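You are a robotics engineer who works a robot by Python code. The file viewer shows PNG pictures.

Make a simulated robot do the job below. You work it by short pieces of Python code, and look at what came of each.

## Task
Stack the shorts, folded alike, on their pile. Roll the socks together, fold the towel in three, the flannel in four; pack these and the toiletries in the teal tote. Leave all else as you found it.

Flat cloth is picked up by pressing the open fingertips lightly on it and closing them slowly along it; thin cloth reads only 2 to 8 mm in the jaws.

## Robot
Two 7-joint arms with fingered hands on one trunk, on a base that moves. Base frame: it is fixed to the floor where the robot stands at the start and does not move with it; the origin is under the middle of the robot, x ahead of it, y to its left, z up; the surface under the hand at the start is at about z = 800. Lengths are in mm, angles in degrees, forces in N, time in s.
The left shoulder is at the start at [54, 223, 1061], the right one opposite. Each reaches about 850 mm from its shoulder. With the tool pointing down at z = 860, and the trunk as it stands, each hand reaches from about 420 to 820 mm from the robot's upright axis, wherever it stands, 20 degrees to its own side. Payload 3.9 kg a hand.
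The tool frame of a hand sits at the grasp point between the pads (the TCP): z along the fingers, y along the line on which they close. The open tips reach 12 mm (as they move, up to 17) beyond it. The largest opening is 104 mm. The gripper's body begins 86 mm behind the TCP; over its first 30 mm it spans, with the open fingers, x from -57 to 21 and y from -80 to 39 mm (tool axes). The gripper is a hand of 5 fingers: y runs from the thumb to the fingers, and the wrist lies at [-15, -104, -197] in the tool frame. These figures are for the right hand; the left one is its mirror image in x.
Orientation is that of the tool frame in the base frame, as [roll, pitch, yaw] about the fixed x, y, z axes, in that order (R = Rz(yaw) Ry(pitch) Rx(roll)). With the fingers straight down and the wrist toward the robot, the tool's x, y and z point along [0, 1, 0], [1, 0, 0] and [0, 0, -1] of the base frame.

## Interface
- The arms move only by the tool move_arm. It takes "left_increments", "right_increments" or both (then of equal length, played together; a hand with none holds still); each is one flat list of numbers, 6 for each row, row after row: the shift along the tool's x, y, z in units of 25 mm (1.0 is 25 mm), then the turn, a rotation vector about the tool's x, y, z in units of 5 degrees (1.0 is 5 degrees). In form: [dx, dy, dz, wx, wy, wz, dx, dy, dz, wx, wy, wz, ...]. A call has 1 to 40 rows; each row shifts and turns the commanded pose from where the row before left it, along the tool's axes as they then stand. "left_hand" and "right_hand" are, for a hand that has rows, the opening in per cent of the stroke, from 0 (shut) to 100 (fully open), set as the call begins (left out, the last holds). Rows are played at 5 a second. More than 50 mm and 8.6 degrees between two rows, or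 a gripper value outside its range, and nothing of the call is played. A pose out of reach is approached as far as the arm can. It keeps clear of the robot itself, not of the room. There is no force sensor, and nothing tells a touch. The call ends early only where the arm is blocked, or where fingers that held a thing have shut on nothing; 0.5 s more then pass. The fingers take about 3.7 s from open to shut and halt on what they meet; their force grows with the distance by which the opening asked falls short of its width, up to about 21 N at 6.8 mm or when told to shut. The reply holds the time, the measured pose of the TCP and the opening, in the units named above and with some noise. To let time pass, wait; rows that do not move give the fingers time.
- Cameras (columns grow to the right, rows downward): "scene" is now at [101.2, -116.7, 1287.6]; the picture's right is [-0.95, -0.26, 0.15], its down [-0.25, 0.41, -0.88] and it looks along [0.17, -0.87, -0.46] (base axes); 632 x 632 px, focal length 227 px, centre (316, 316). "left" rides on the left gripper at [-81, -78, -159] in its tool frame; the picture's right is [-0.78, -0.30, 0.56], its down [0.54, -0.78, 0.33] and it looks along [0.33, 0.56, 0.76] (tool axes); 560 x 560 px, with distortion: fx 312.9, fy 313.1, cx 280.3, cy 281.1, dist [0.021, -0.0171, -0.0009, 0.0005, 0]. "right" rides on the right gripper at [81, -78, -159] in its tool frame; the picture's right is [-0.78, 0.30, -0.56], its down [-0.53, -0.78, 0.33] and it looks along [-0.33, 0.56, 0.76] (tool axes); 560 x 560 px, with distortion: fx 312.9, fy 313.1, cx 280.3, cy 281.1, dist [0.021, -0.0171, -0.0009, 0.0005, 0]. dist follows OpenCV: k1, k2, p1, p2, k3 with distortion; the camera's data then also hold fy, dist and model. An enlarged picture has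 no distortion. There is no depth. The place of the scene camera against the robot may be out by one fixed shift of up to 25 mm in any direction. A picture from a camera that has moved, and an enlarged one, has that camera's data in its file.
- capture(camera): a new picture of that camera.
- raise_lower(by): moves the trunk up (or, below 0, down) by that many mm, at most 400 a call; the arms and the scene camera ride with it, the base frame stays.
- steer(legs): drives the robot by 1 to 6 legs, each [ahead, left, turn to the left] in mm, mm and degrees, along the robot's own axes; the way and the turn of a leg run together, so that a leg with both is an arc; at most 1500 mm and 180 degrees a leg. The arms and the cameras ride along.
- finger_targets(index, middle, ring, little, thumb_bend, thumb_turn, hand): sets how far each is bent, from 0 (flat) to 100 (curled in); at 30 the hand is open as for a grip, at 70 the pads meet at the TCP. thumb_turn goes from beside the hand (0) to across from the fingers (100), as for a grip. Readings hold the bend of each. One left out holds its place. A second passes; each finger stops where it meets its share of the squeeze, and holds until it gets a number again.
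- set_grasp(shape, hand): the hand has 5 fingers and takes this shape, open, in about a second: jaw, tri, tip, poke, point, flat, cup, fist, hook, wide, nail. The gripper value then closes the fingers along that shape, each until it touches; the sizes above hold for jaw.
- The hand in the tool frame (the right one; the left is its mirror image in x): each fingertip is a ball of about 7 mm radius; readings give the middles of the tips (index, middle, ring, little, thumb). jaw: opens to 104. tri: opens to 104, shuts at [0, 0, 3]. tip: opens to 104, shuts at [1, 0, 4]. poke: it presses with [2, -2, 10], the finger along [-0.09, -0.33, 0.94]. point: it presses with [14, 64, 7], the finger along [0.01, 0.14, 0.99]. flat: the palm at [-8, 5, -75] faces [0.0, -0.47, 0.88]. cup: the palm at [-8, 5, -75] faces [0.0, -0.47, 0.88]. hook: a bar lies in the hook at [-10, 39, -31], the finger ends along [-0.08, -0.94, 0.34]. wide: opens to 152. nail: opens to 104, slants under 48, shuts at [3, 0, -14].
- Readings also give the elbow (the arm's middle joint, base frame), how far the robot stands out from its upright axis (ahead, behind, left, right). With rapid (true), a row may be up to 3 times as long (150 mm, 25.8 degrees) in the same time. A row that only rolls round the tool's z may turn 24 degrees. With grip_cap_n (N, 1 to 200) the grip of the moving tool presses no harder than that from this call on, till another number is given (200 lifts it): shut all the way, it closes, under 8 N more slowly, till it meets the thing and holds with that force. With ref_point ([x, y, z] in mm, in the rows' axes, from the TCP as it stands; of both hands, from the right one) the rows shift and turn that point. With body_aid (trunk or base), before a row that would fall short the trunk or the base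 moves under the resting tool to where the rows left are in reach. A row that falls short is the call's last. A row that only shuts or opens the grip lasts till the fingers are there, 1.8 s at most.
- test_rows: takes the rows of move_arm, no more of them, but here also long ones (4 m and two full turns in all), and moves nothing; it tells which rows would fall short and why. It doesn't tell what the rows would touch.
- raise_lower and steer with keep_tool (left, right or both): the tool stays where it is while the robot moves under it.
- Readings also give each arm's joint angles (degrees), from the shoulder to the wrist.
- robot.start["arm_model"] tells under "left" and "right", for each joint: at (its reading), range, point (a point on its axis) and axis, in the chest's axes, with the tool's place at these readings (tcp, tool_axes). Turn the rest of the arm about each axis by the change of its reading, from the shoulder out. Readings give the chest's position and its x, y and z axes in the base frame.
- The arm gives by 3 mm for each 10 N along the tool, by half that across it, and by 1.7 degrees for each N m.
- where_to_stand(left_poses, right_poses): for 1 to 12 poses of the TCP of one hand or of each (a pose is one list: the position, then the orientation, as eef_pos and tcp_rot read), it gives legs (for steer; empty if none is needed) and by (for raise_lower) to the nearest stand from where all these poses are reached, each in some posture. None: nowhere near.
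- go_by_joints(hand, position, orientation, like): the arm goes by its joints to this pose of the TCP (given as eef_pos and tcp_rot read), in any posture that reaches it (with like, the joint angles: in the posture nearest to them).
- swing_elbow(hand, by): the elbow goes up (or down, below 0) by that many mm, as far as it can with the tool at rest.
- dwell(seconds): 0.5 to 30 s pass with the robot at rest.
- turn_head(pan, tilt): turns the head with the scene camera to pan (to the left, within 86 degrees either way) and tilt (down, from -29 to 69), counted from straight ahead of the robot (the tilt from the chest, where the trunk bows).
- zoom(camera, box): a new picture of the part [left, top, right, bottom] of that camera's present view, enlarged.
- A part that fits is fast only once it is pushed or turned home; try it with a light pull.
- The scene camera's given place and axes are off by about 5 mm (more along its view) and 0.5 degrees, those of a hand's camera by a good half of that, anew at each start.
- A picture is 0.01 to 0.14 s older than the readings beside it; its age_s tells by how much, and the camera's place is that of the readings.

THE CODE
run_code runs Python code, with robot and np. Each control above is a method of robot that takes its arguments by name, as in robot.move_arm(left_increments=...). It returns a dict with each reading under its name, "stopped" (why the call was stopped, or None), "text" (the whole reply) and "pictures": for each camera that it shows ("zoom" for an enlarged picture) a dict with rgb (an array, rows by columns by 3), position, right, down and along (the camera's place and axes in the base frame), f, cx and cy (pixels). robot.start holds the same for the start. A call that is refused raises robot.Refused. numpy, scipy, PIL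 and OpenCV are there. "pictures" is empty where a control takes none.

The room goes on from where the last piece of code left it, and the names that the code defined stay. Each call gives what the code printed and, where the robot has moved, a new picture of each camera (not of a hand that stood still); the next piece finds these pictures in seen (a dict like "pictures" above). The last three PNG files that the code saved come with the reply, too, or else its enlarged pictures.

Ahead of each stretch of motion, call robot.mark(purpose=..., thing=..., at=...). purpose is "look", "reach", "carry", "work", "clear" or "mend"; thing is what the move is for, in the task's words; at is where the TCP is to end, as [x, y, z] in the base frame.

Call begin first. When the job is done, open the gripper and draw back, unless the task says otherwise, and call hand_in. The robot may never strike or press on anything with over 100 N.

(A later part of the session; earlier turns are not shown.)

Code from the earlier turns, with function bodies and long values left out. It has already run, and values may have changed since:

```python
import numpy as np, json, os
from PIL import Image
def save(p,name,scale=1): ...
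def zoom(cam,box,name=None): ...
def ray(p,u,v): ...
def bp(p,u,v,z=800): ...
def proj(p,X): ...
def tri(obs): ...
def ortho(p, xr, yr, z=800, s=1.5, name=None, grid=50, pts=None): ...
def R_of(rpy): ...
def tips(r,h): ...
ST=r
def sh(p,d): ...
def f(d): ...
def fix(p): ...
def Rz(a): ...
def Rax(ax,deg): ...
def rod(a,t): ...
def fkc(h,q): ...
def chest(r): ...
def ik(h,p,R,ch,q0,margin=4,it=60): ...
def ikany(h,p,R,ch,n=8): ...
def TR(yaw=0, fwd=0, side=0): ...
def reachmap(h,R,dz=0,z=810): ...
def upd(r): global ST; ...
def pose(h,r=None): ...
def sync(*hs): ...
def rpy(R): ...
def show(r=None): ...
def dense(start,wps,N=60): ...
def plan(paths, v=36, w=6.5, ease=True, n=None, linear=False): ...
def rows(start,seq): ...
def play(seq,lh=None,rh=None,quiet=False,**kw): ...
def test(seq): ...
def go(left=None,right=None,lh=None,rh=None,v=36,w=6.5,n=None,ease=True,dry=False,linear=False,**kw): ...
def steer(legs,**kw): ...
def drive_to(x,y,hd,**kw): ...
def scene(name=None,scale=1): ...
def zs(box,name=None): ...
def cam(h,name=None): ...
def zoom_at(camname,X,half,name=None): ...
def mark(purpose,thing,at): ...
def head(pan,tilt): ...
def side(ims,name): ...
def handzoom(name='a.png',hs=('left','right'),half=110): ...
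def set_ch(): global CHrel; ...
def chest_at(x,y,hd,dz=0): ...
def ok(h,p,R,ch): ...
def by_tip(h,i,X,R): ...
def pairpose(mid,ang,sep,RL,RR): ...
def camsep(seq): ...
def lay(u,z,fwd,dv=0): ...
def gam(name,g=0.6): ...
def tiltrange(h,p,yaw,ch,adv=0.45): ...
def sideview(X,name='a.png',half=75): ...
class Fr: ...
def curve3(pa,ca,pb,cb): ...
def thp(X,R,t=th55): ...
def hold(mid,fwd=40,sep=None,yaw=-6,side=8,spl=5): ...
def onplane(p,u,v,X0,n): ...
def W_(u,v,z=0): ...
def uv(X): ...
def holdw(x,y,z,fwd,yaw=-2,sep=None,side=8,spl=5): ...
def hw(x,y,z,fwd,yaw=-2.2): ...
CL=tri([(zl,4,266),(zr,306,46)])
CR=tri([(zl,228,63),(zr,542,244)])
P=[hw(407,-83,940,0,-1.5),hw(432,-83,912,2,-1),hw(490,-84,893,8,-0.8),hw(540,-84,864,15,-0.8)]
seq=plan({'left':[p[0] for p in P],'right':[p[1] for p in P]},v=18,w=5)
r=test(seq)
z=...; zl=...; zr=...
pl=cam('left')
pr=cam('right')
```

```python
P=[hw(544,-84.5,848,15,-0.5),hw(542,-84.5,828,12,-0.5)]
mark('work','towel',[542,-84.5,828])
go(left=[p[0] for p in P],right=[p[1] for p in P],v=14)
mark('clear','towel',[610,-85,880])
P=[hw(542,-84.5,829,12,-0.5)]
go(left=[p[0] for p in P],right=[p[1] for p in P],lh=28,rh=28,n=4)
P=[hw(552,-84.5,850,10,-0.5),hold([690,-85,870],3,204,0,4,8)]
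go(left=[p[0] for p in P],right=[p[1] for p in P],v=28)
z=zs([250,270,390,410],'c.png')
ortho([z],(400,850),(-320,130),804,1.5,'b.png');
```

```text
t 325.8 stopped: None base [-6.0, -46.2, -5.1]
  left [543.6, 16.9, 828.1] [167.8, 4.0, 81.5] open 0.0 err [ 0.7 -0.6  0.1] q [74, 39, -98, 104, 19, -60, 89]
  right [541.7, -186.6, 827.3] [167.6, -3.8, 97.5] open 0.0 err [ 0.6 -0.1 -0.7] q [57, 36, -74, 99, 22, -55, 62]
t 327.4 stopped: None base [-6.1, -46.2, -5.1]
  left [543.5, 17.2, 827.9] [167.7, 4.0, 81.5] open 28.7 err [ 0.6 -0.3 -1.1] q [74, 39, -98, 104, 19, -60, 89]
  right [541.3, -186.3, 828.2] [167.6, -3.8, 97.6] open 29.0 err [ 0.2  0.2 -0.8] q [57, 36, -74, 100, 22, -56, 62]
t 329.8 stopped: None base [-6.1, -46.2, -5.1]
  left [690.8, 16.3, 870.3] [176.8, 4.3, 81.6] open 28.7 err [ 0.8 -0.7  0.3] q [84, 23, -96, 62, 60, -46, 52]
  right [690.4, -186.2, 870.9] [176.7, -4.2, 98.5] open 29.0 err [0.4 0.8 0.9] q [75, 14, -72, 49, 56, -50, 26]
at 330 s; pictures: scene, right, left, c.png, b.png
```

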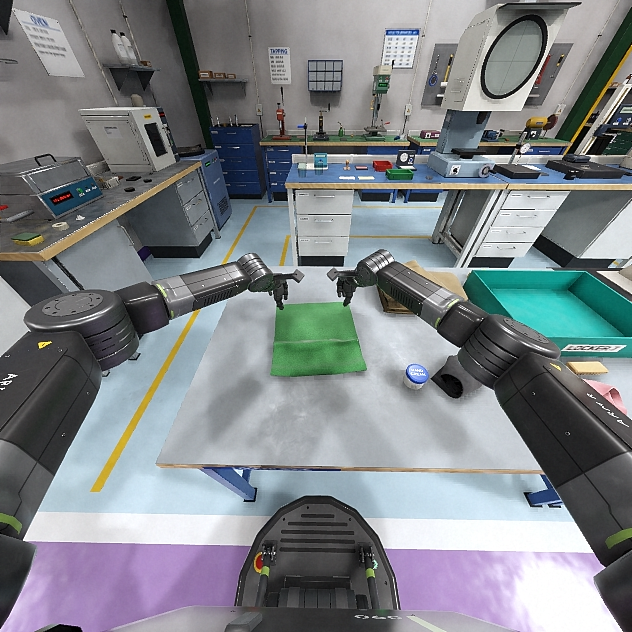

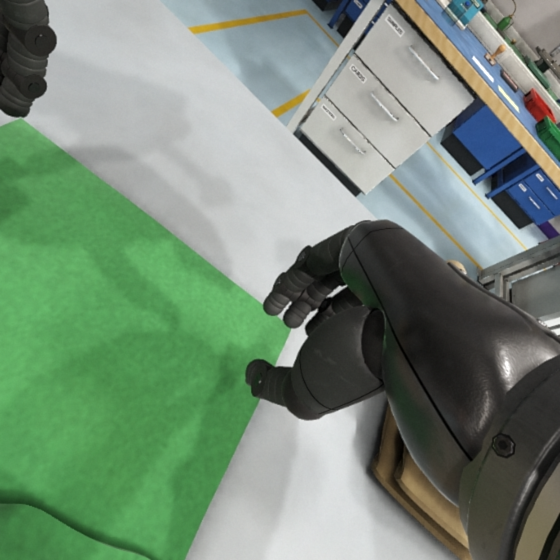

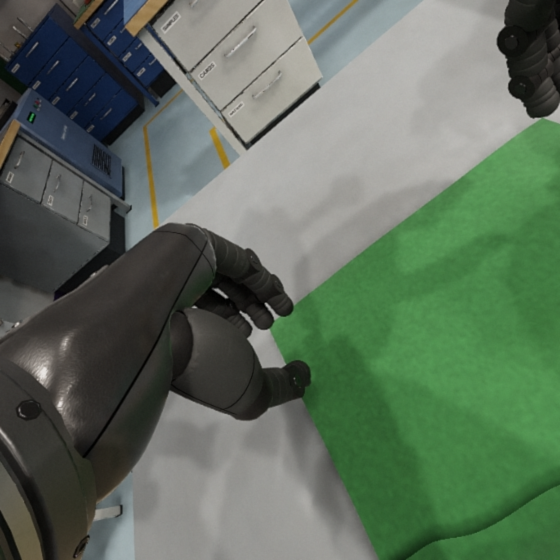

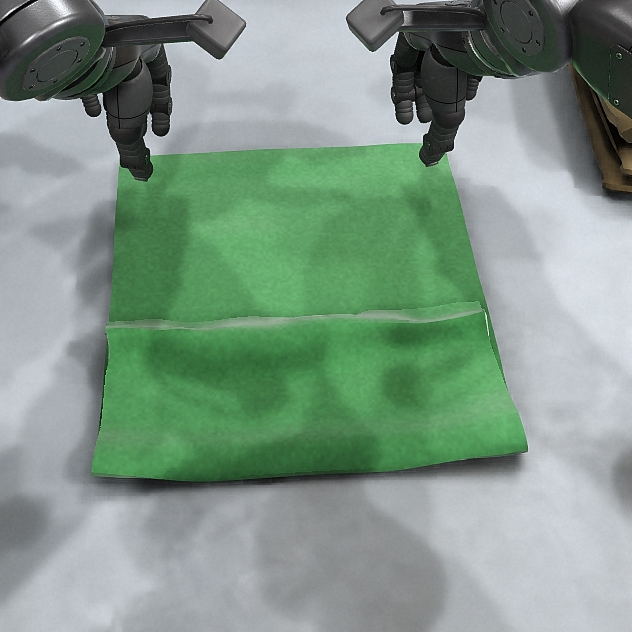

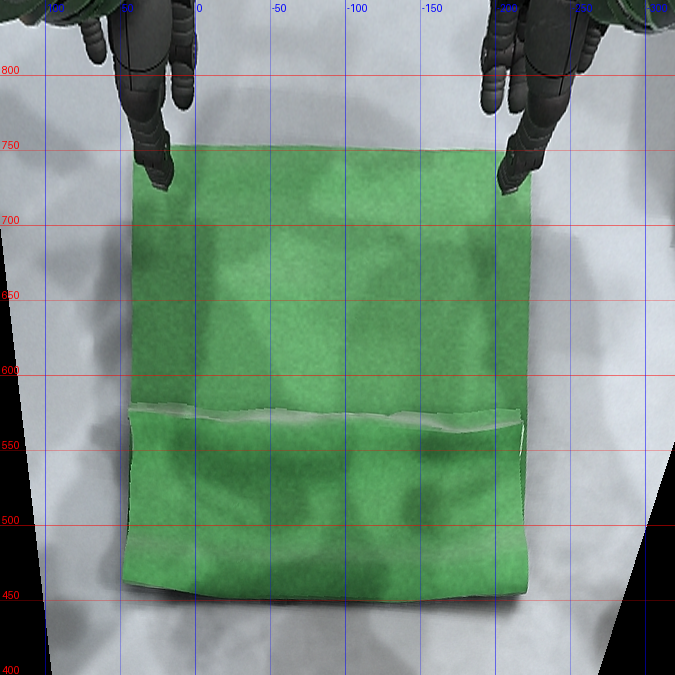

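```python
a=zoom('left',[370,430,500,560]);b=zoom('right',[0,430,130,560]);
side([Image.fromarray(q['rgb'].astype(np.uint8)) for q in (a,b)],'a.png')
c=zs([262,325,312,375]);d=zs([325,322,375,372])
side([Image.fromarray(q['rgb'].astype(np.uint8)) for q in (c,d)],'b.png')
pl=cam('left');pr=cam('right')
```

```text
at 330 s; pictures: a.png, b.png
```

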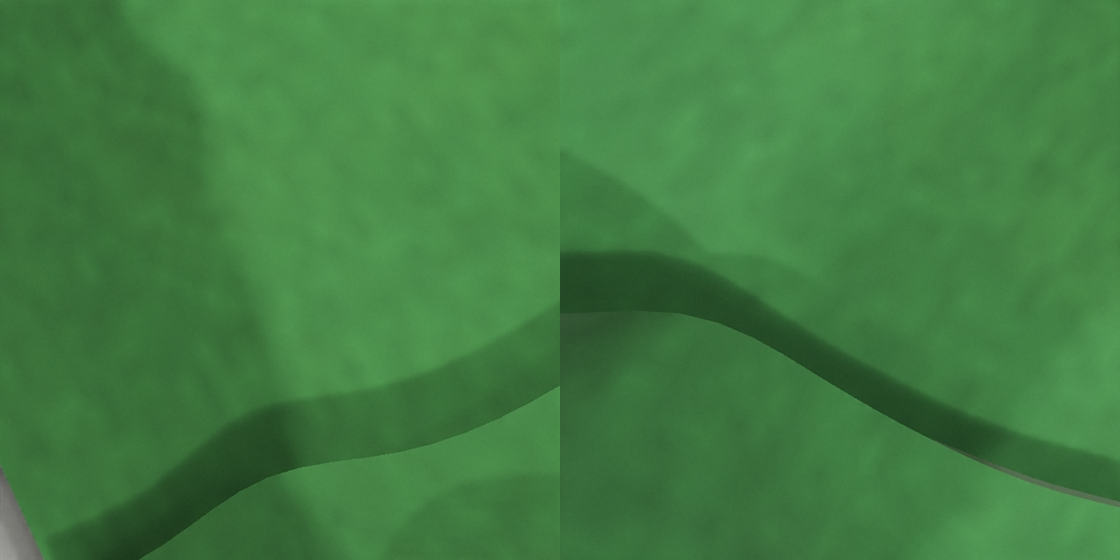

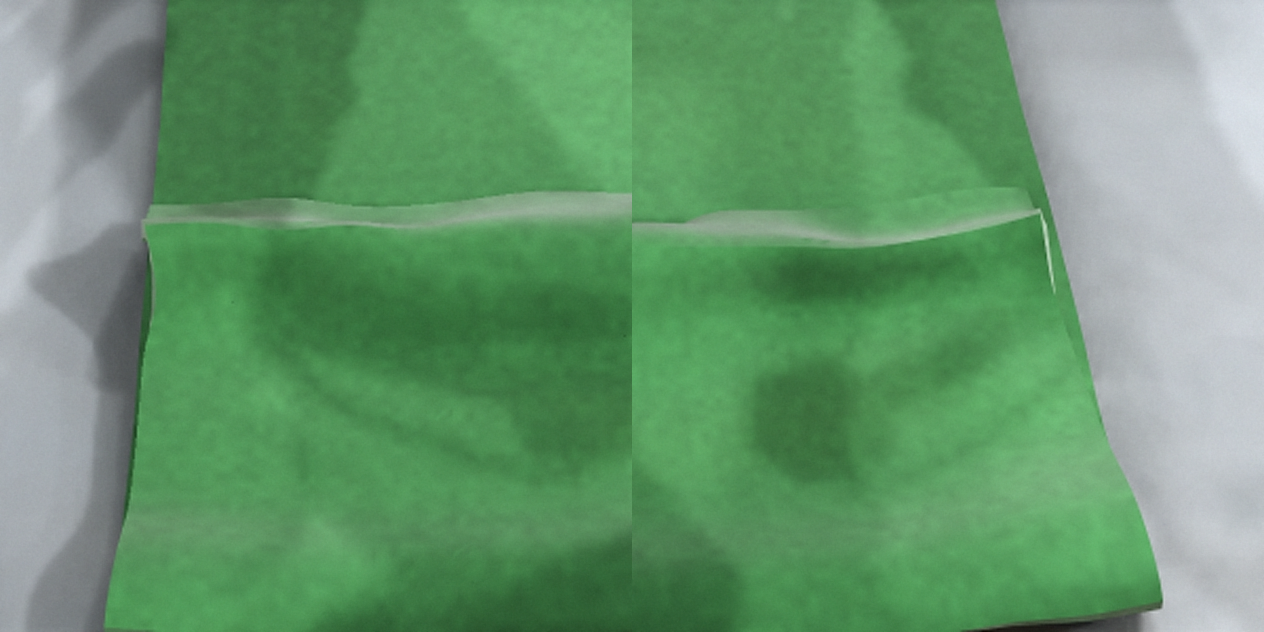

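```python
def hb(x,z,f=0,sep=188): return hold([x,-85,z],f,sep,0,4,8)
P=[hb(570,868),hb(536,846),hb(543,822),hb(565,820),hb(610,820),hb(640,845),hb(700,850,0,204)]
seq=plan({'left':[p[0] for p in P],'right':[p[1] for p in P]},v=16,w=5)
r=test(seq);print(camsep(seq))
if 'every row' in r['text']:
    mark('mend','towel',[700,-85,850])
    P1=P[:2];go(left=[p[0] for p in P1],right=[p[1] for p in P1],v=34)
    P1=P[2:];go(left=[p[0] for p in P1],right=[p[1] for p in P1],v=15)
    z=zs([250,270,390,410],'c.png')
    ortho([z],(400,850),(-320,130),806,1.5,'b.png');
```

```text
TEST 24 every row is in reach
left fingertips at the last pose, as now bent (base frame): [[722.0, 7.0, 847.0], [723.0, 24.0, 845.0], [726.0, 41.0, 847.0], [730.0, 56.0, 860.0], [678.0, 20.0, 847.0]]
right fingertips at the last pose, as now bent (base frame): [[721.0, -177.0, 847.0], [724.0, -194.0, 846.0], [726.0, -211.0, 848.0], [730.0, -227.0, 859.0], [678.0, -190.0, 847.0]]
[89. 86. 82. 79. 76. 74. 73. 72. 72. 72. 72. 72. 72. 72. 72. 72. 72. 72.
 72. 72. 75. 80. 85. 88.]
t 331.7 stopped: None base [-6.0, -46.2, -5.1]
  left [536.9, 9.1, 845.9] [179.4, 4.3, 82.0] open 28.7 err [ 0.9  0.1 -0.1] q [81, 36, -98, 101, 41, -60, 79]
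  right [535.9, -178.7, 845.2] [179.5, -4.2, 98.2] open 29.0 err [-0.1  0.3 -0.8] q [66, 33, -76, 95, 41, -62, 54]
t 335.2 stopped: None base [-6.1, -46.2, -5.1]
  left [700.9, 16.3, 849.9] [179.7, 4.4, 81.8] open 27.6 err [ 0.9 -0.7 -0.1] q [82, 19, -95, 52, 65, -45, 43]
  right [700.9, -186.0, 849.9] [179.6, -4.3, 98.2] open 29.4 err [ 0.9  1.  -0.1] q [75, 8, -71, 36, 60, -48, 17]
at 335 s; pictures: scene, right, left, c.png, b.png
```

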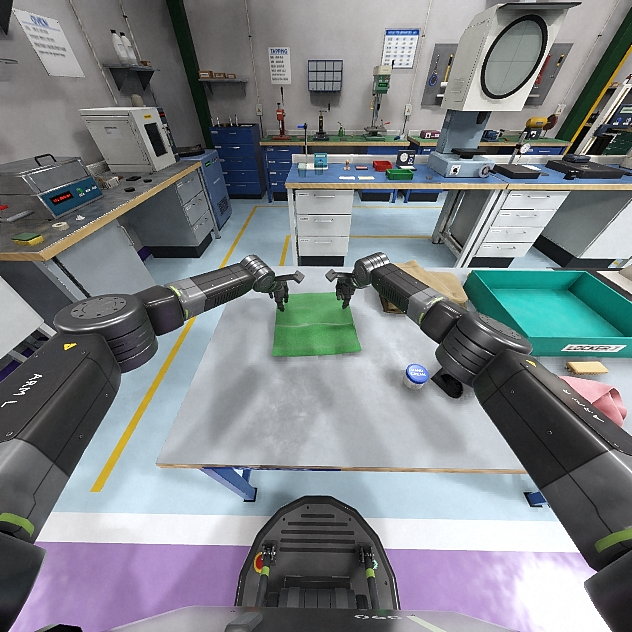

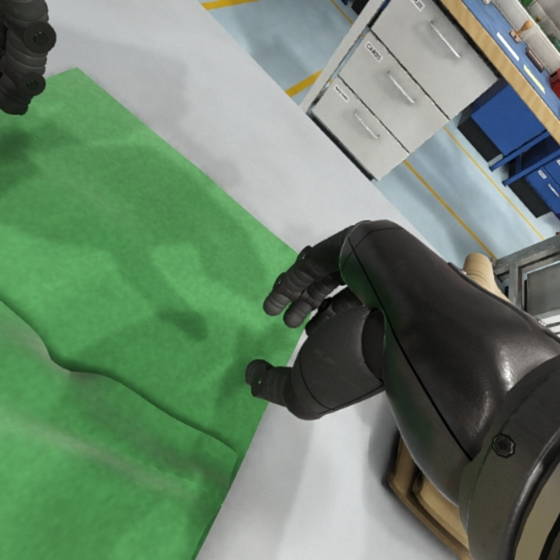

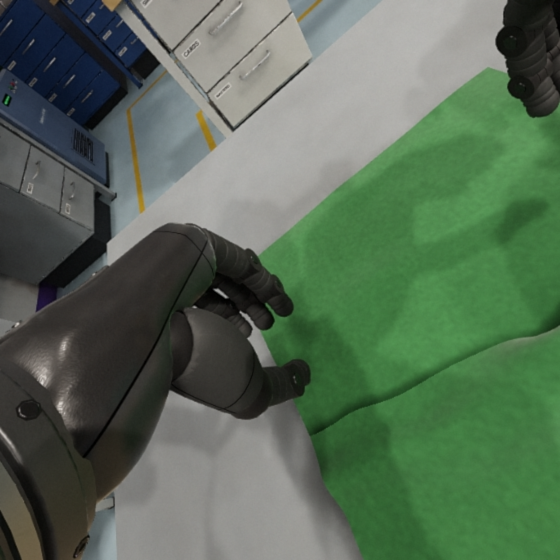

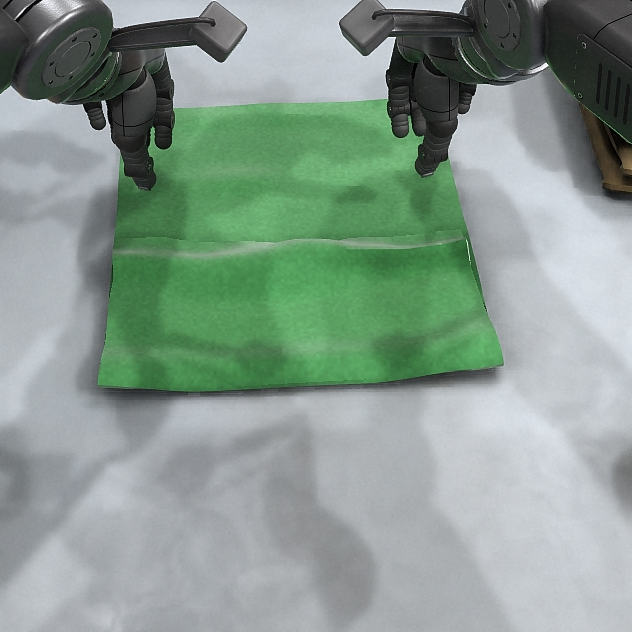

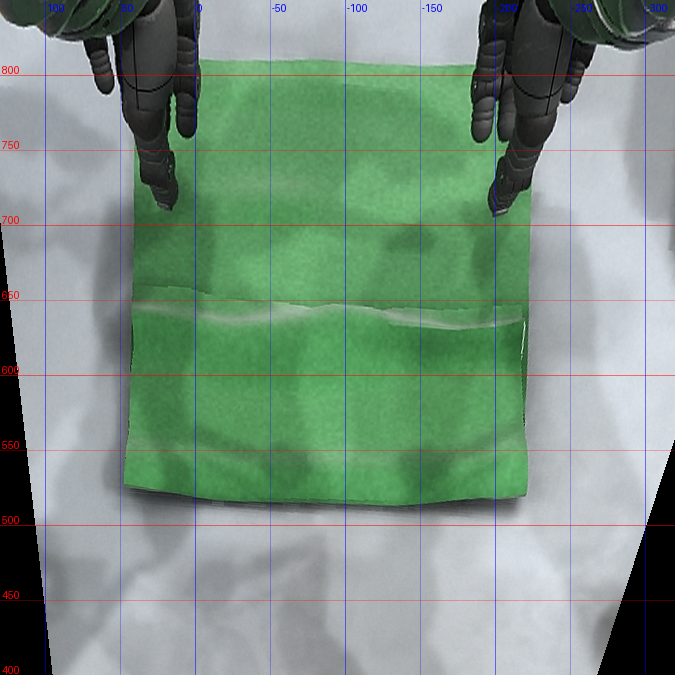

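```python
mark('reach','towel',[772,-85,850])
drive_to(66,-46,-5.1)
sync();show()
pl=cam('left','a.png');pr=cam('right','b.png')
```

```text
t 336.9 stopped: None base [68.7, -45.1, -5.3]
  left [773.2, 16.4, 849.9] [179.6, 4.4, 81.9] open 27.6 err [0. 0. 0.] q [82, 19, -95, 52, 65, -45, 44]
  right [773.3, -185.8, 850.1] [179.6, -4.2, 98.2] open 29.4 err [0. 0. 0.] q [75, 8, -71, 36, 60, -48, 17]
t 336.9 stopped: None base [68.7, -45.1, -5.3]
  left [773.2, 16.4, 849.9] [179.6, 4.4, 81.9] open 27.6 err [0. 0. 0.] q [82, 19, -95, 52, 65, -45, 44]
  right [773.3, -185.8, 850.1] [179.6, -4.2, 98.2] open 29.4 err [0. 0. 0.] q [75, 8, -71, 36, 60, -48, 17]
at 337 s; pictures: scene, right, left, a.png, b.png
```

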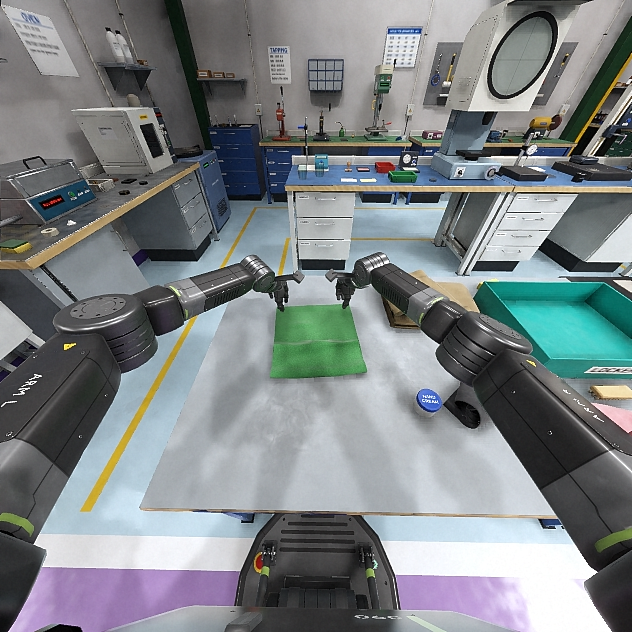

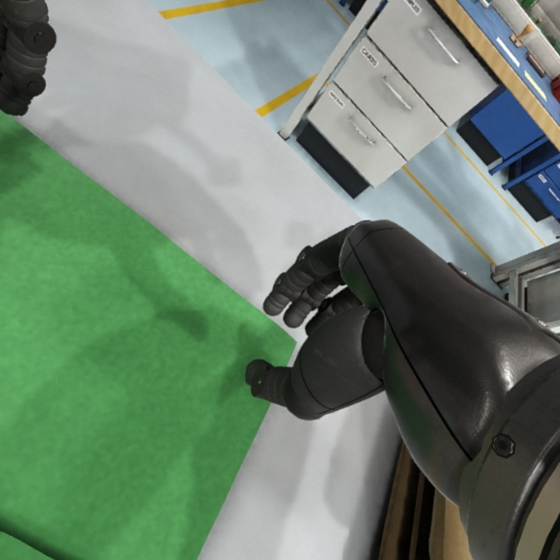

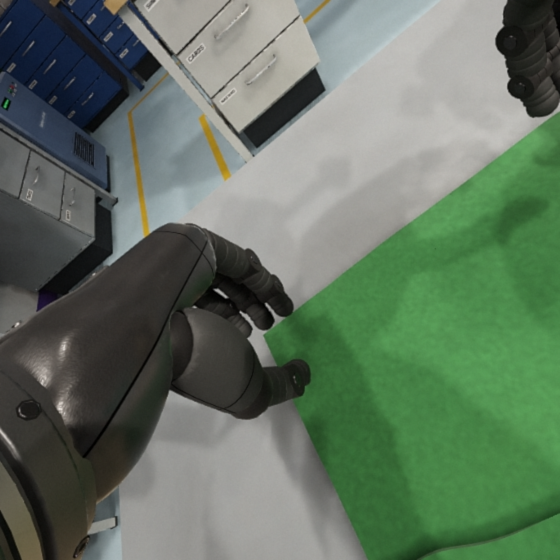

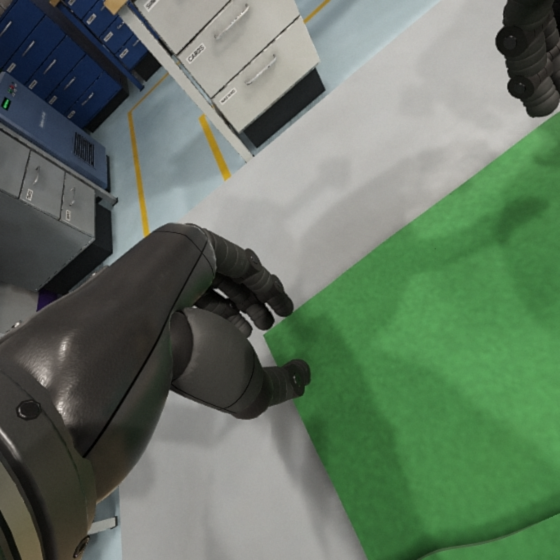

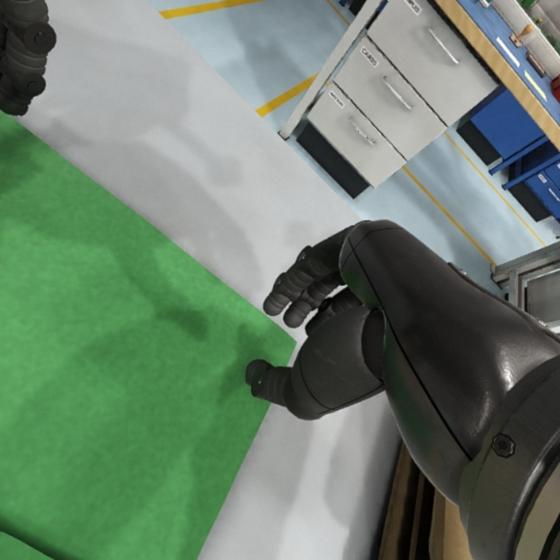

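```python
print('L corner',bp(pl,265,336,804),'edge',bp(pl,400,232,804),bp(pl,545,122,804))
print('R corner',bp(pr,297,342,804),'edge',bp(pr,150,224,804),bp(pr,25,124,804))
print('sides',bp(pl,365,550,804),bp(pr,200,555,804))
z=zs([250,270,390,410],'c.png')
ortho([z],(450,900),(-320,130),806,1.5,'b.png');
```

```text
L corner [810.03861534  45.00524671 804.        ] edge [810.94763739 -85.91209605 804.        ] [ 810.60609582 -199.37917735  804.        ]
R corner [ 807.73943965 -219.66309871  804.        ] edge [811.30354619 -75.29577143 804.        ] [813.42239143  25.6094043  804.        ]
sides [666.08989656  45.37377293 804.        ] [ 665.28281055 -220.47096457  804.        ]
at 337 s; pictures: c.png, b.png
```

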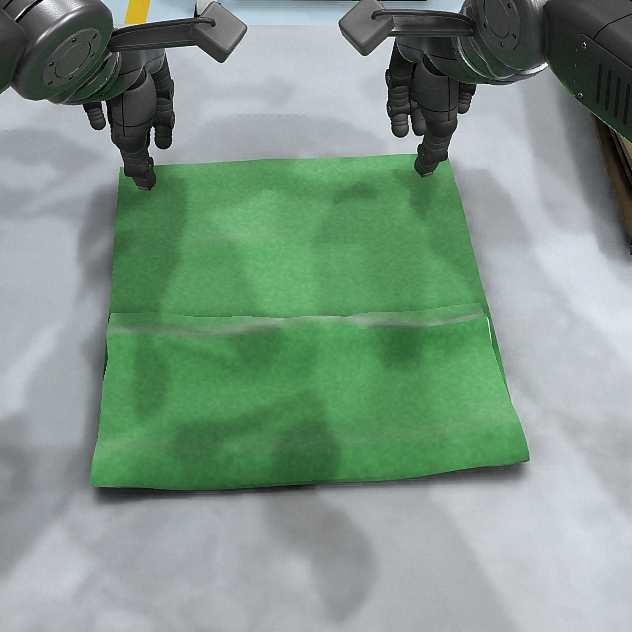

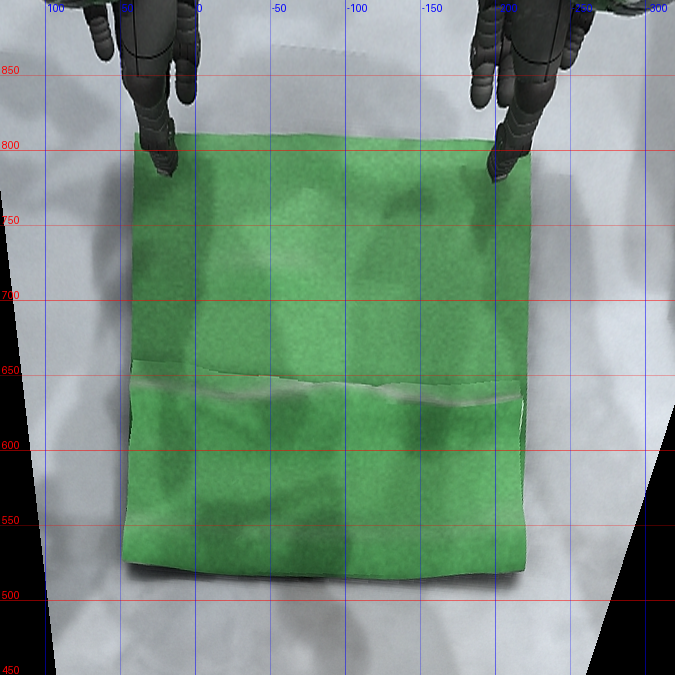

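```python
def hb(x,z,f=0,sep=204,y=-87.5): return hold([x,y,z],f,sep,-0.5,4,8)
def go2(P,**k): return go(left=[p[0] for p in P],right=[p[1] for p in P],**k)
mark('reach','towel',[783.5,-87.5,812.5])
go2([hb(783.5,828),hb(783.5,812.5)],v=14)
mark('work','towel',[783.5,-87.5,812.5])
go2([hb(783.5,812.5)],lh=0,rh=0,n=8)
mark('work','towel',[730,-87.5,895])
go2([hb(778,845,3),hb(730,895,12)],v=18)
z=zs([250,270,390,410],'c.png')
```

```text
t 338.3 stopped: None base [68.6, -45.1, -5.3]
  left [784.8, 14.4, 815.1] [179.7, 4.2, 81.3] open 28.0 err [ 0.4 -0.1  2.6] q [78, 13, -93, 40, 68, -41, 36]
  right [783.4, -188.7, 814.9] [179.6, -4.2, 97.8] open 29.4 err [0.8 0.8 2.4] q [76, -5, -62, 8, 65, -40, -2]
t 341.7 stopped: None base [68.6, -45.1, -5.3]
  left [784.2, 12.9, 816.1] [179.7, 4.3, 81.3] open 0.0 err [-0.2 -1.6  3.6] q [78, 13, -93, 40, 68, -41, 35]
  right [783.0, -187.8, 816.5] [179.5, -4.2, 97.9] open 0.0 err [0.4 1.7 4. ] q [76, -5, -63, 8, 65, -40, -2]
t 343.8 stopped: None base [68.6, -45.1, -5.3]
  left [730.7, 14.5, 895.5] [168.0, 3.9, 80.7] open 0.0 err [-0.2  0.   0.5] q [84, 31, -95, 82, 40, -49, 70]
  right [728.5, -190.0, 895.1] [167.7, -4.1, 98.3] open 0.0 err [-0.6 -0.5  0.1] q [71, 26, -73, 74, 41, -49, 44]
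at 344 s; pictures: scene, right, left, c.png
```

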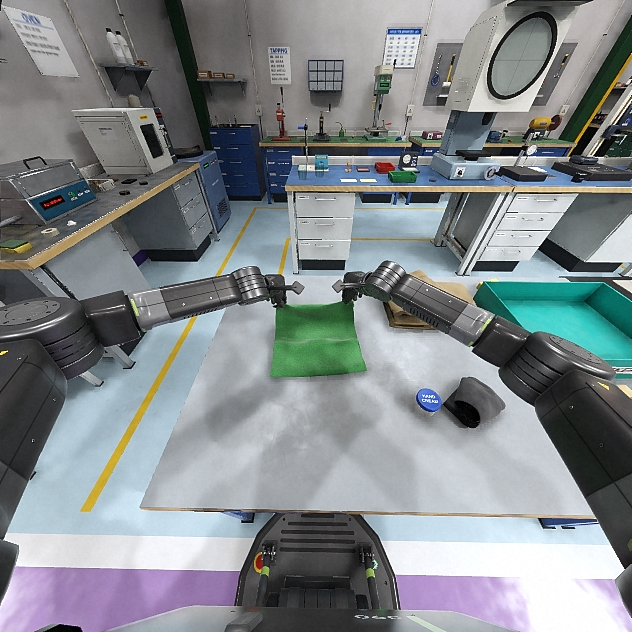

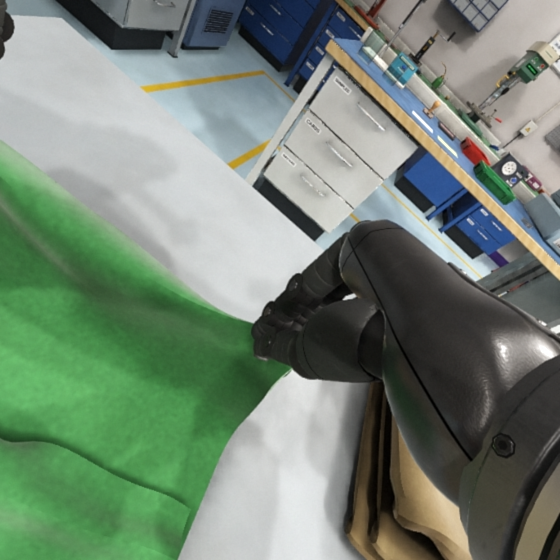

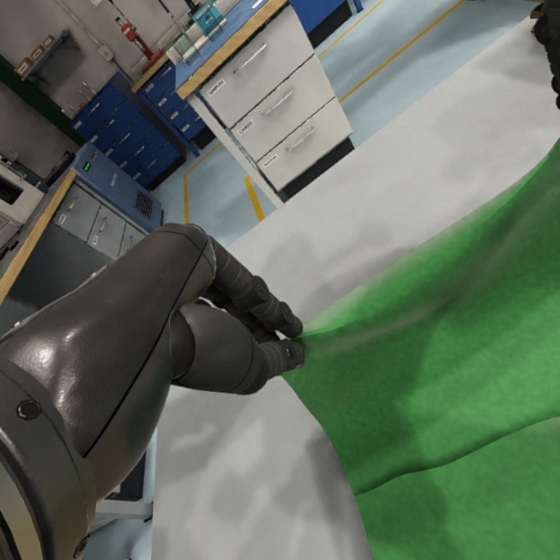

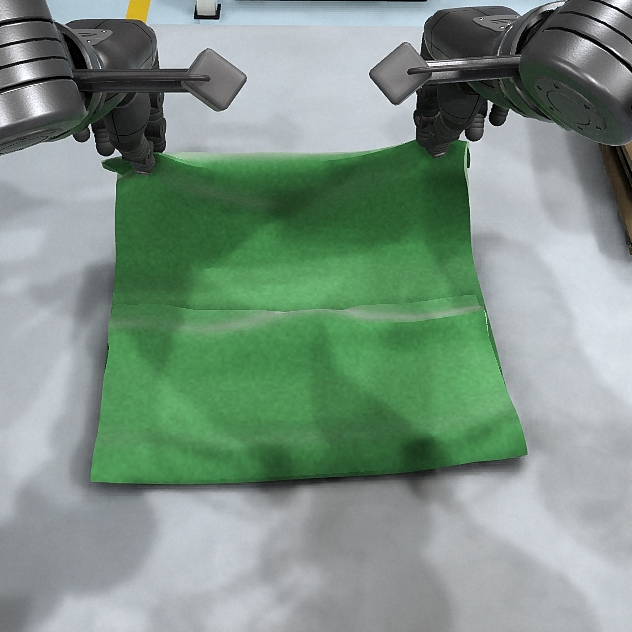

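```python
P=[hb(668,912,22),hb(612,890,35),hb(574,850,45)]
seq=plan({'left':[p[0] for p in P],'right':[p[1] for p in P]},v=18,w=5)
r=test(seq);print(camsep(seq))
if 'every row' in r['text']:
    mark('work','towel',[574,-87.5,850])
    play(seq)
    z=zs([250,290,390,430],'c.png')
    ortho([z],(450,800),(-320,130),812,1.5,'b.png');
```

```text
TEST 12 every row is in reach
left fingertips at the last pose, as now bent (base frame): [[581.0, 7.0, 851.0], [580.0, 25.0, 849.0], [581.0, 42.0, 848.0], [576.0, 58.0, 857.0], [571.0, 15.0, 840.0]]
right fingertips at the last pose, as now bent (base frame): [[575.0, -182.0, 849.0], [583.0, -198.0, 850.0], [577.0, -217.0, 848.0], [573.0, -234.0, 858.0], [571.0, -189.0, 844.0]]
[ 97.  99. 101. 102. 104. 106. 108. 110. 111. 112. 113. 114.]
t 347.6 stopped: None base [68.6, -45.1, -5.3]
  left [574.8, 14.8, 849.6] [135.0, 2.6, 78.4] open 0.0 err [-0.1  0.3 -0.4] q [58, 42, -101, 114, -36, -73, 109]
  right [572.3, -189.8, 849.9] [134.8, -3.0, 100.5] open 0.0 err [-0.8 -0.3 -0.1] q [31, 42, -64, 111, -40, -44, 90]
at 348 s; pictures: scene, right, left, c.png, b.png
```

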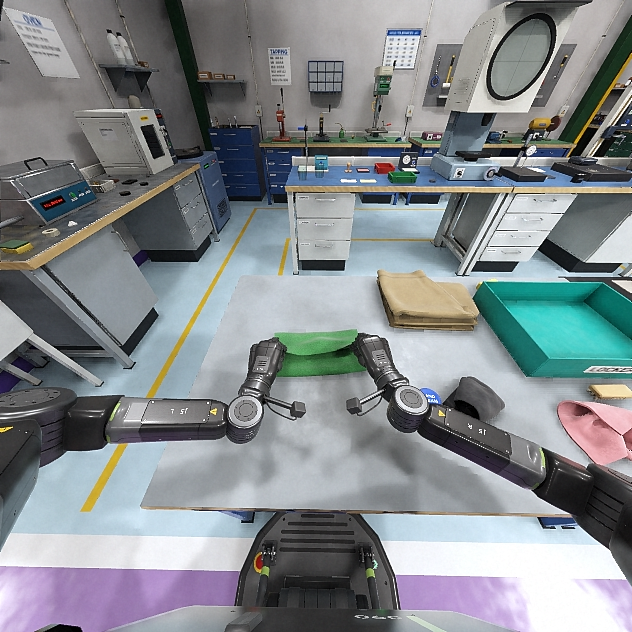

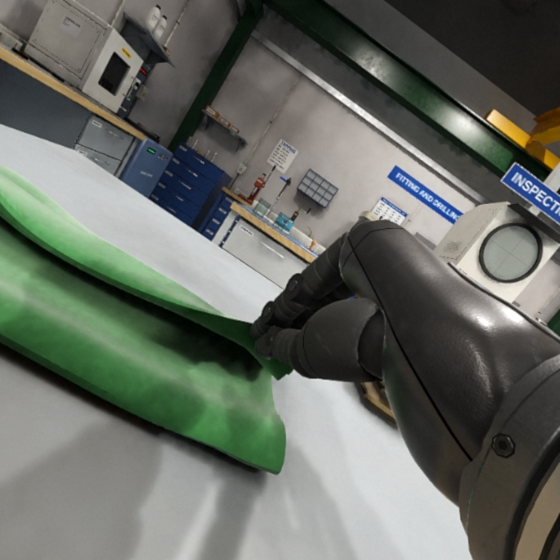

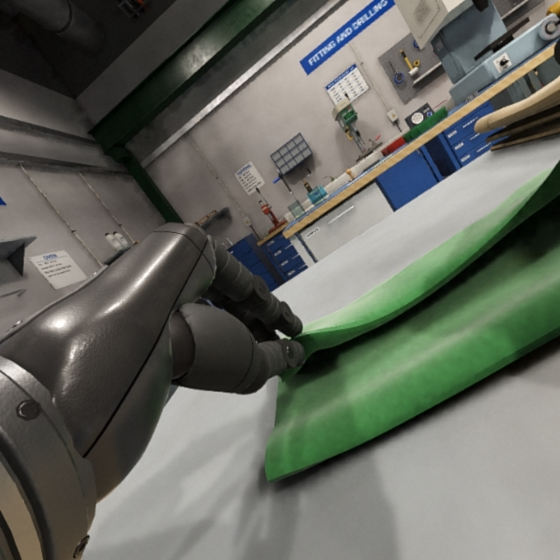

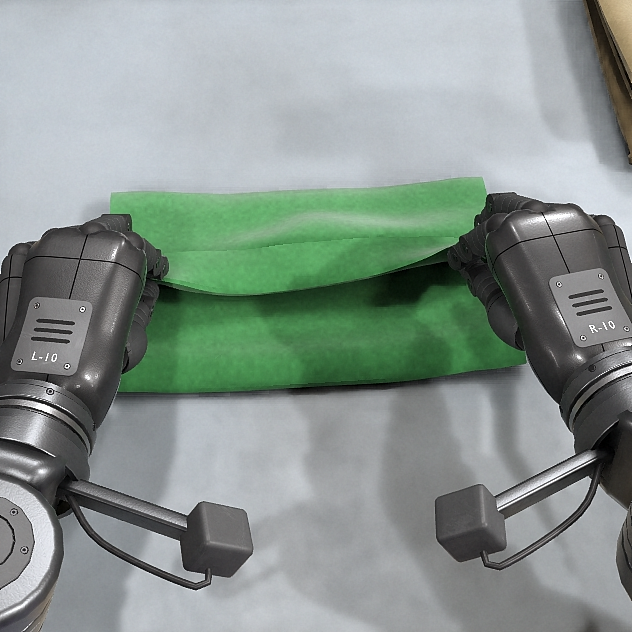

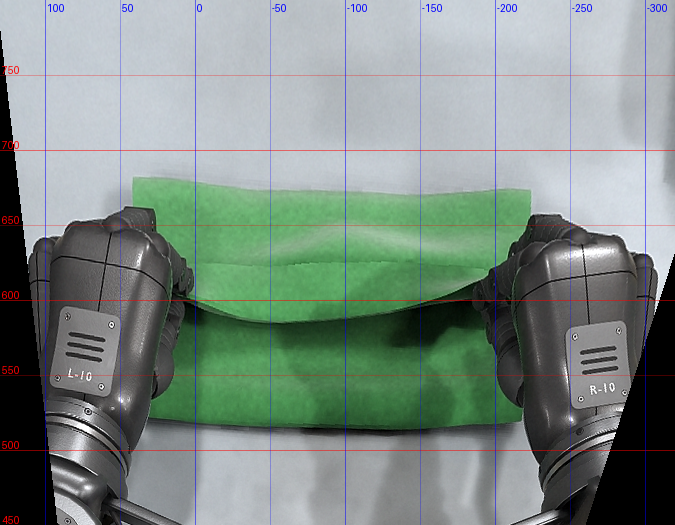

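```python
mark('work','towel',[568,-87.5,843])
go2([hb(568,843,45)],n=2)
mark('clear','towel',[530,-87.5,880])
go2([hb(567,845,45)],lh=34,rh=34,n=5)
go2([hb(548,858,42),hb(530,885,35)],v=16)
z=zs([250,290,390,430],'c.png')
ortho([z],(450,800),(-320,130),815,1.5,'b.png');
```

```text
t 348.4 stopped: None base [68.6, -45.1, -5.3]
  left [568.8, 15.5, 843.0] [134.9, 2.6, 78.4] open 0.0 err [-0.1  1.   0. ] q [56, 42, -101, 114, -38, -74, 109]
  right [566.7, -189.4, 843.2] [134.7, -3.0, 100.5] open 0.0 err [-0.4  0.1  0.2] q [29, 42, -64, 111, -41, -44, 91]
t 350.7 stopped: None base [68.6, -45.1, -5.3]
  left [567.7, 15.4, 845.4] [134.9, 2.6, 78.4] open 34.6 err [-0.2  0.9  0.4] q [58, 42, -102, 115, -37, -74, 110]
  right [565.4, -189.4, 845.0] [134.8, -3.0, 100.5] open 33.6 err [-0.7  0.1  0. ] q [29, 42, -64, 112, -41, -44, 91]
t 352.1 stopped: None base [68.6, -45.1, -5.3]
  left [530.6, 14.5, 885.2] [144.9, 3.4, 78.9] open 34.6 err [-0.3  0.   0.2] q [63, 45, -99, 129, -19, -79, 100]
  right [528.1, -189.8, 884.8] [144.8, -3.1, 99.8] open 33.6 err [-1.  -0.3 -0.2] q [36, 47, -66, 126, -16, -57, 76]
at 352 s; pictures: scene, right, left, c.png, b.png
```

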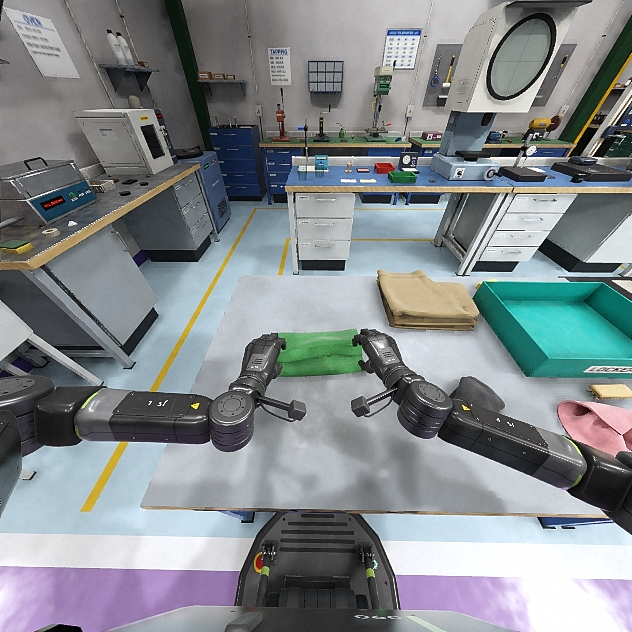

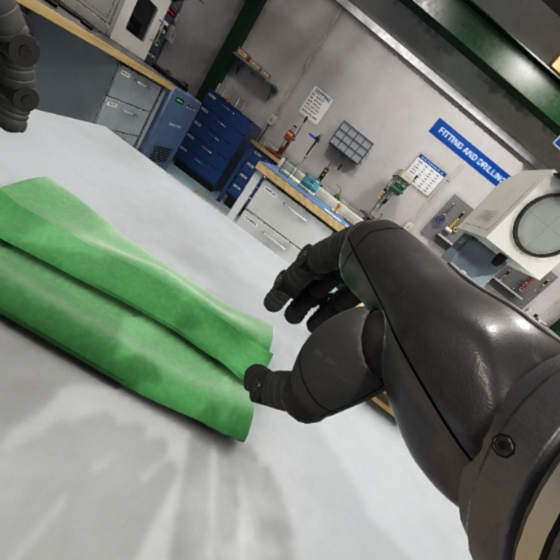

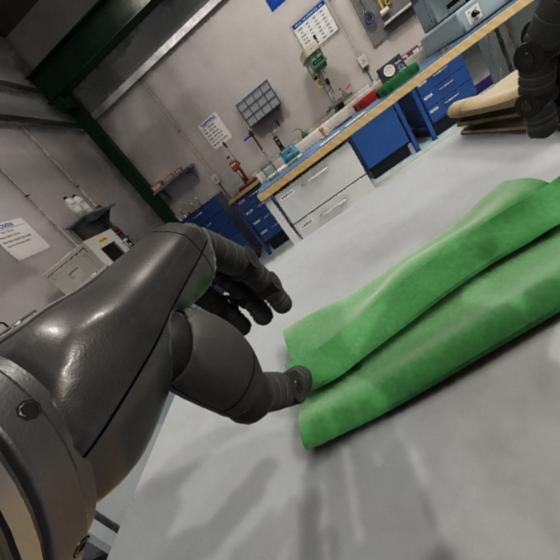

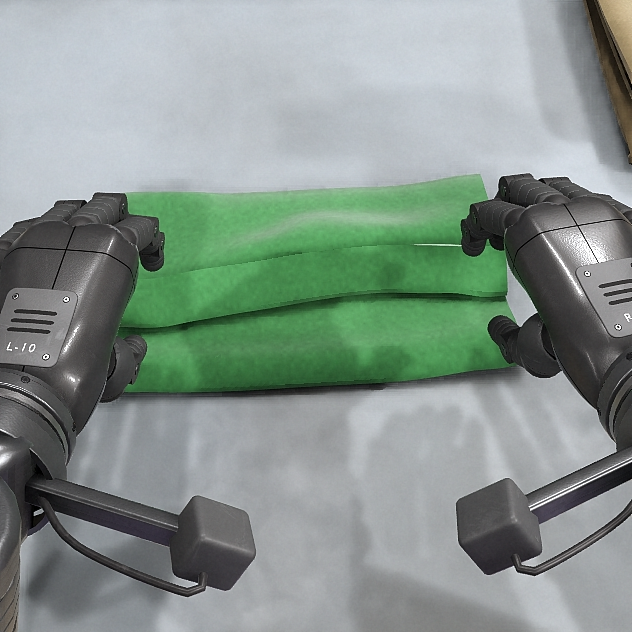

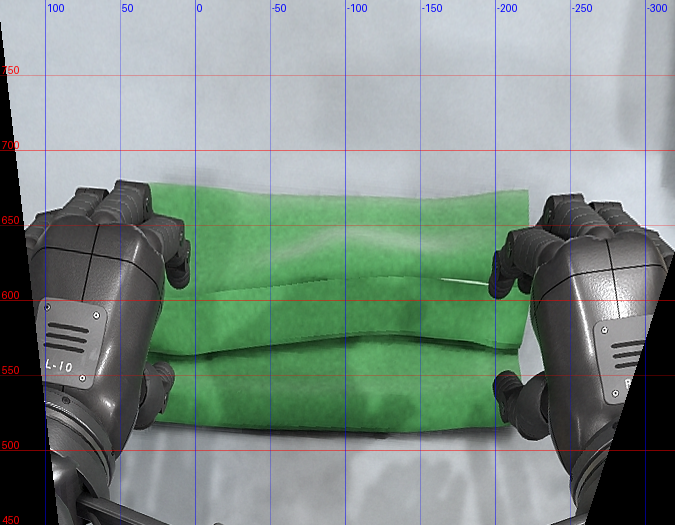

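```python
zr=zoom('right',[0,160,300,460],'a.png');zl=zoom('left',[260,160,560,460],'b.png');z=zs([270,320,370,420],'c.png')
```

```text
at 352 s; pictures: a.png, b.png, c.png
```

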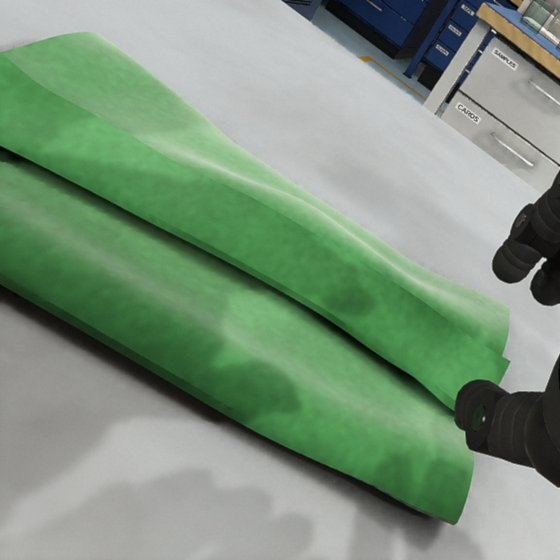

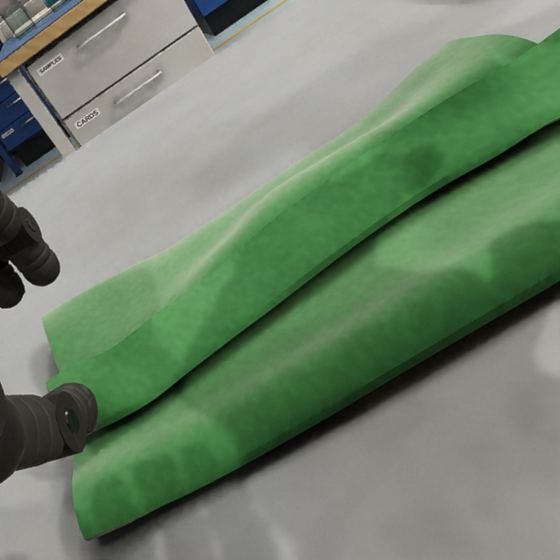

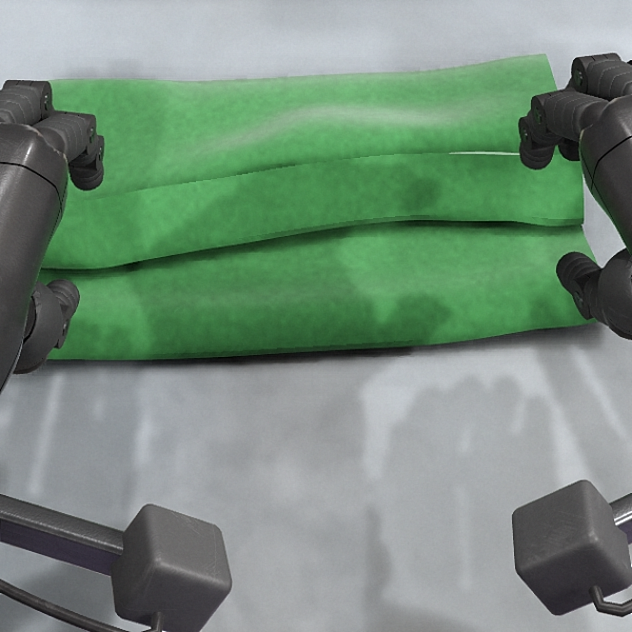

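```python
def c3(pa,A,pb,B):
    B=np.array(B,float);t=np.linspace(0,len(B)-1,300);Bd=np.stack([np.interp(t,range(len(B)),B[:,j]) for j in (0,1)],1)
    out=[]
    for u,v in A:
        best=None
        for k,(a,b) in enumerate(Bd):
            X,e=tri([(pa,u,v),(pb,a,b)]);
            if best is None or e.sum()<best[1]: best=(X,e.sum(),k)
        out.append(np.r_[best[0],best[1],best[2]])
    return np.array(out).round(1)
edge_s=[(75,201),(140,190),(240,173),(330,160),(420,152),(510,154)]
edge_r=[(0,53),(50,88),(120,130),(190,162),(280,207),(360,258),(430,312),(510,358)]
edge_l=[(50,380),(110,348),(165,308),(230,245),(300,192),(400,127),(500,66),(560,28)]
print(c3(z,edge_s,zr,edge_r));print(c3(z,edge_s,zl,edge_l))
fold_s=[(75,269),(140,262),(240,243),(330,227),(420,220),(520,223)]
fold_r=[(0,148),(100,197),(200,248),(290,296),(380,355),(452,410)]
fold_l=[(95,432),(160,395),(240,335),(330,262),(430,194),(560,119)]
print(c3(z,fold_s,zr,fold_r));print(c3(z,fold_s,zl,fold_l))
print(tri([(zr,510,358),(z,580,163)]),tri([(zr,458,524),(z,597,322)]),tri([(zr,510,310),(z,547,55)]),tri([(zl,465,37),(z,547,55)]))
```

```text
[[ 5.920e+02  1.530e+01  8.278e+02  2.000e-01  2.900e+01]
 [ 5.985e+02 -1.410e+01  8.243e+02  2.000e-01  7.900e+01]
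 [ 5.984e+02 -6.030e+01  8.315e+02  4.000e-01  1.390e+02]
 [ 5.992e+02 -1.019e+02  8.353e+02  4.000e-01  1.820e+02]
 [ 6.028e+02 -1.447e+02  8.321e+02  2.000e-01  2.270e+02]
 [ 5.963e+02 -1.859e+02  8.342e+02  4.000e-01  2.700e+02]]
[[ 5.928e+02  1.550e+01  8.269e+02  2.000e-01  3.700e+01]
 [ 5.981e+02 -1.400e+01  8.247e+02  0.000e+00  7.800e+01]
 [ 5.949e+02 -6.040e+01  8.361e+02  2.000e-01  1.300e+02]
 [ 5.976e+02 -1.021e+02  8.374e+02  4.000e-01  1.760e+02]
 [ 5.999e+02 -1.440e+02  8.357e+02  2.000e-01  2.120e+02]
 [ 5.932e+02 -1.847e+02  8.380e+02  2.000e-01  2.540e+02]]
[[ 5.847e+02  1.700e+01  7.911e+02  8.000e+00  0.000e+00]
 [ 5.688e+02 -1.250e+01  8.098e+02  0.000e+00  2.200e+01]
 [ 5.741e+02 -5.840e+01  8.113e+02  0.000e+00  9.300e+01]
 [ 5.792e+02 -1.004e+02  8.115e+02  2.000e-01  1.550e+02]
 [ 5.780e+02 -1.419e+02  8.133e+02  4.000e-01  2.110e+02]
 [ 5.711e+02 -1.874e+02  8.150e+02  2.000e-01  2.760e+02]]
[[ 5.665e+02  1.660e+01  8.115e+02  0.000e+00  3.300e+01]
 [ 5.679e+02 -1.270e+01  8.113e+02  0.000e+00  8.100e+01]
 [ 5.733e+02 -5.830e+01  8.124e+02  0.000e+00  1.430e+02]
 [ 5.774e+02 -1.000e+02  8.139e+02  2.000e-01  1.950e+02]
 [ 5.765e+02 -1.415e+02  8.156e+02  2.000e-01  2.470e+02]
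 [ 5.711e+02 -1.864e+02  8.164e+02  2.000e+00  2.990e+02]]
(array([ 579.4, -211.7,  846. ]), array([1.2, 1.2])) (array([ 511.8, -210.6,  821.2]), array([2.7, 2.7])) (array([ 667.2, -219.7,  821.4]), array([0.5, 0.5])) (array([ 662.9, -221. ,  823.6]), array([2.5, 2.5]))
at 352 s; pictures: none, as the robot has not moved
```

```python
TT={}
for h in ('left','right'):
    p,R=pose(h);T=np.array(tips(ST,h));TT[h]=(T-p)@R;print(h,TT[h].round(1))
def rake(x,zl_,zr_,f=-18,half=90,sd=8):
    out=[]
    for h,s,zz in (('left',1,zl_),('right',-1,zr_)):
        R=TR(-s*4,f,-s*sd);out.append((np.array([x,-87.5+s*half,zz])-R@TT[h][1],R))
    return out
P=[rake(610,875,877,0),rake(628,848,850),rake(622,831,833),rake(590,831,833),rake(555,833,834),rake(520,834,835),rake(495,850,850)]
seq=plan({'left':[p[0] for p in P],'right':[p[1] for p in P]},v=16,w=6)
r=test(seq);print(camsep(seq))
for h,i in (('left',0),('right',1)): print((P[2][i][0]+TT[h]@P[2][i][1].T).round())
```

```text
left [[ -5.5  25.2   3.5]
 [ 10.4  24.9   4. ]
 [ 27.6  25.3   1.2]
 [ 42.5  27.3 -13.5]
 [  0.4 -26.3   2.4]]
right [[  5.7  24.6   4.6]
 [-10.2  24.6   3.6]
 [-28.6  24.7  -0. ]
 [-44.2  26.5 -11.8]
 [ -0.6 -23.8   2.8]]
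TEST 20 every row is in reach
left fingertips at the last pose, as now bent (base frame): [[495.0, -13.0, 852.0], [495.0, 4.0, 850.0], [496.0, 21.0, 850.0], [503.0, 37.0, 861.0], [447.0, -4.0, 868.0]]
right fingertips at the last pose, as now bent (base frame): [[493.0, -161.0, 852.0], [495.0, -178.0, 849.0], [496.0, -196.0, 850.0], [502.0, -212.0, 859.0], [447.0, -171.0, 867.0]]
[105.  95.  83.  74.  66.  61.  59.  56.  53.  51.  51.  51.  51.  51.
  51.  51.  51.  51.  51.  51.]
[[622. -13. 833.]
 [622.   2. 831.]
 [624.  20. 831.]
 [631.  36. 842.]
 [574.  -4. 850.]]
[[ 621. -162.  834.]
 [ 622. -178.  833.]
 [ 624. -196.  834.]
 [ 630. -213.  842.]
 [ 576. -171.  850.]]
at 352 s; pictures: scene
```

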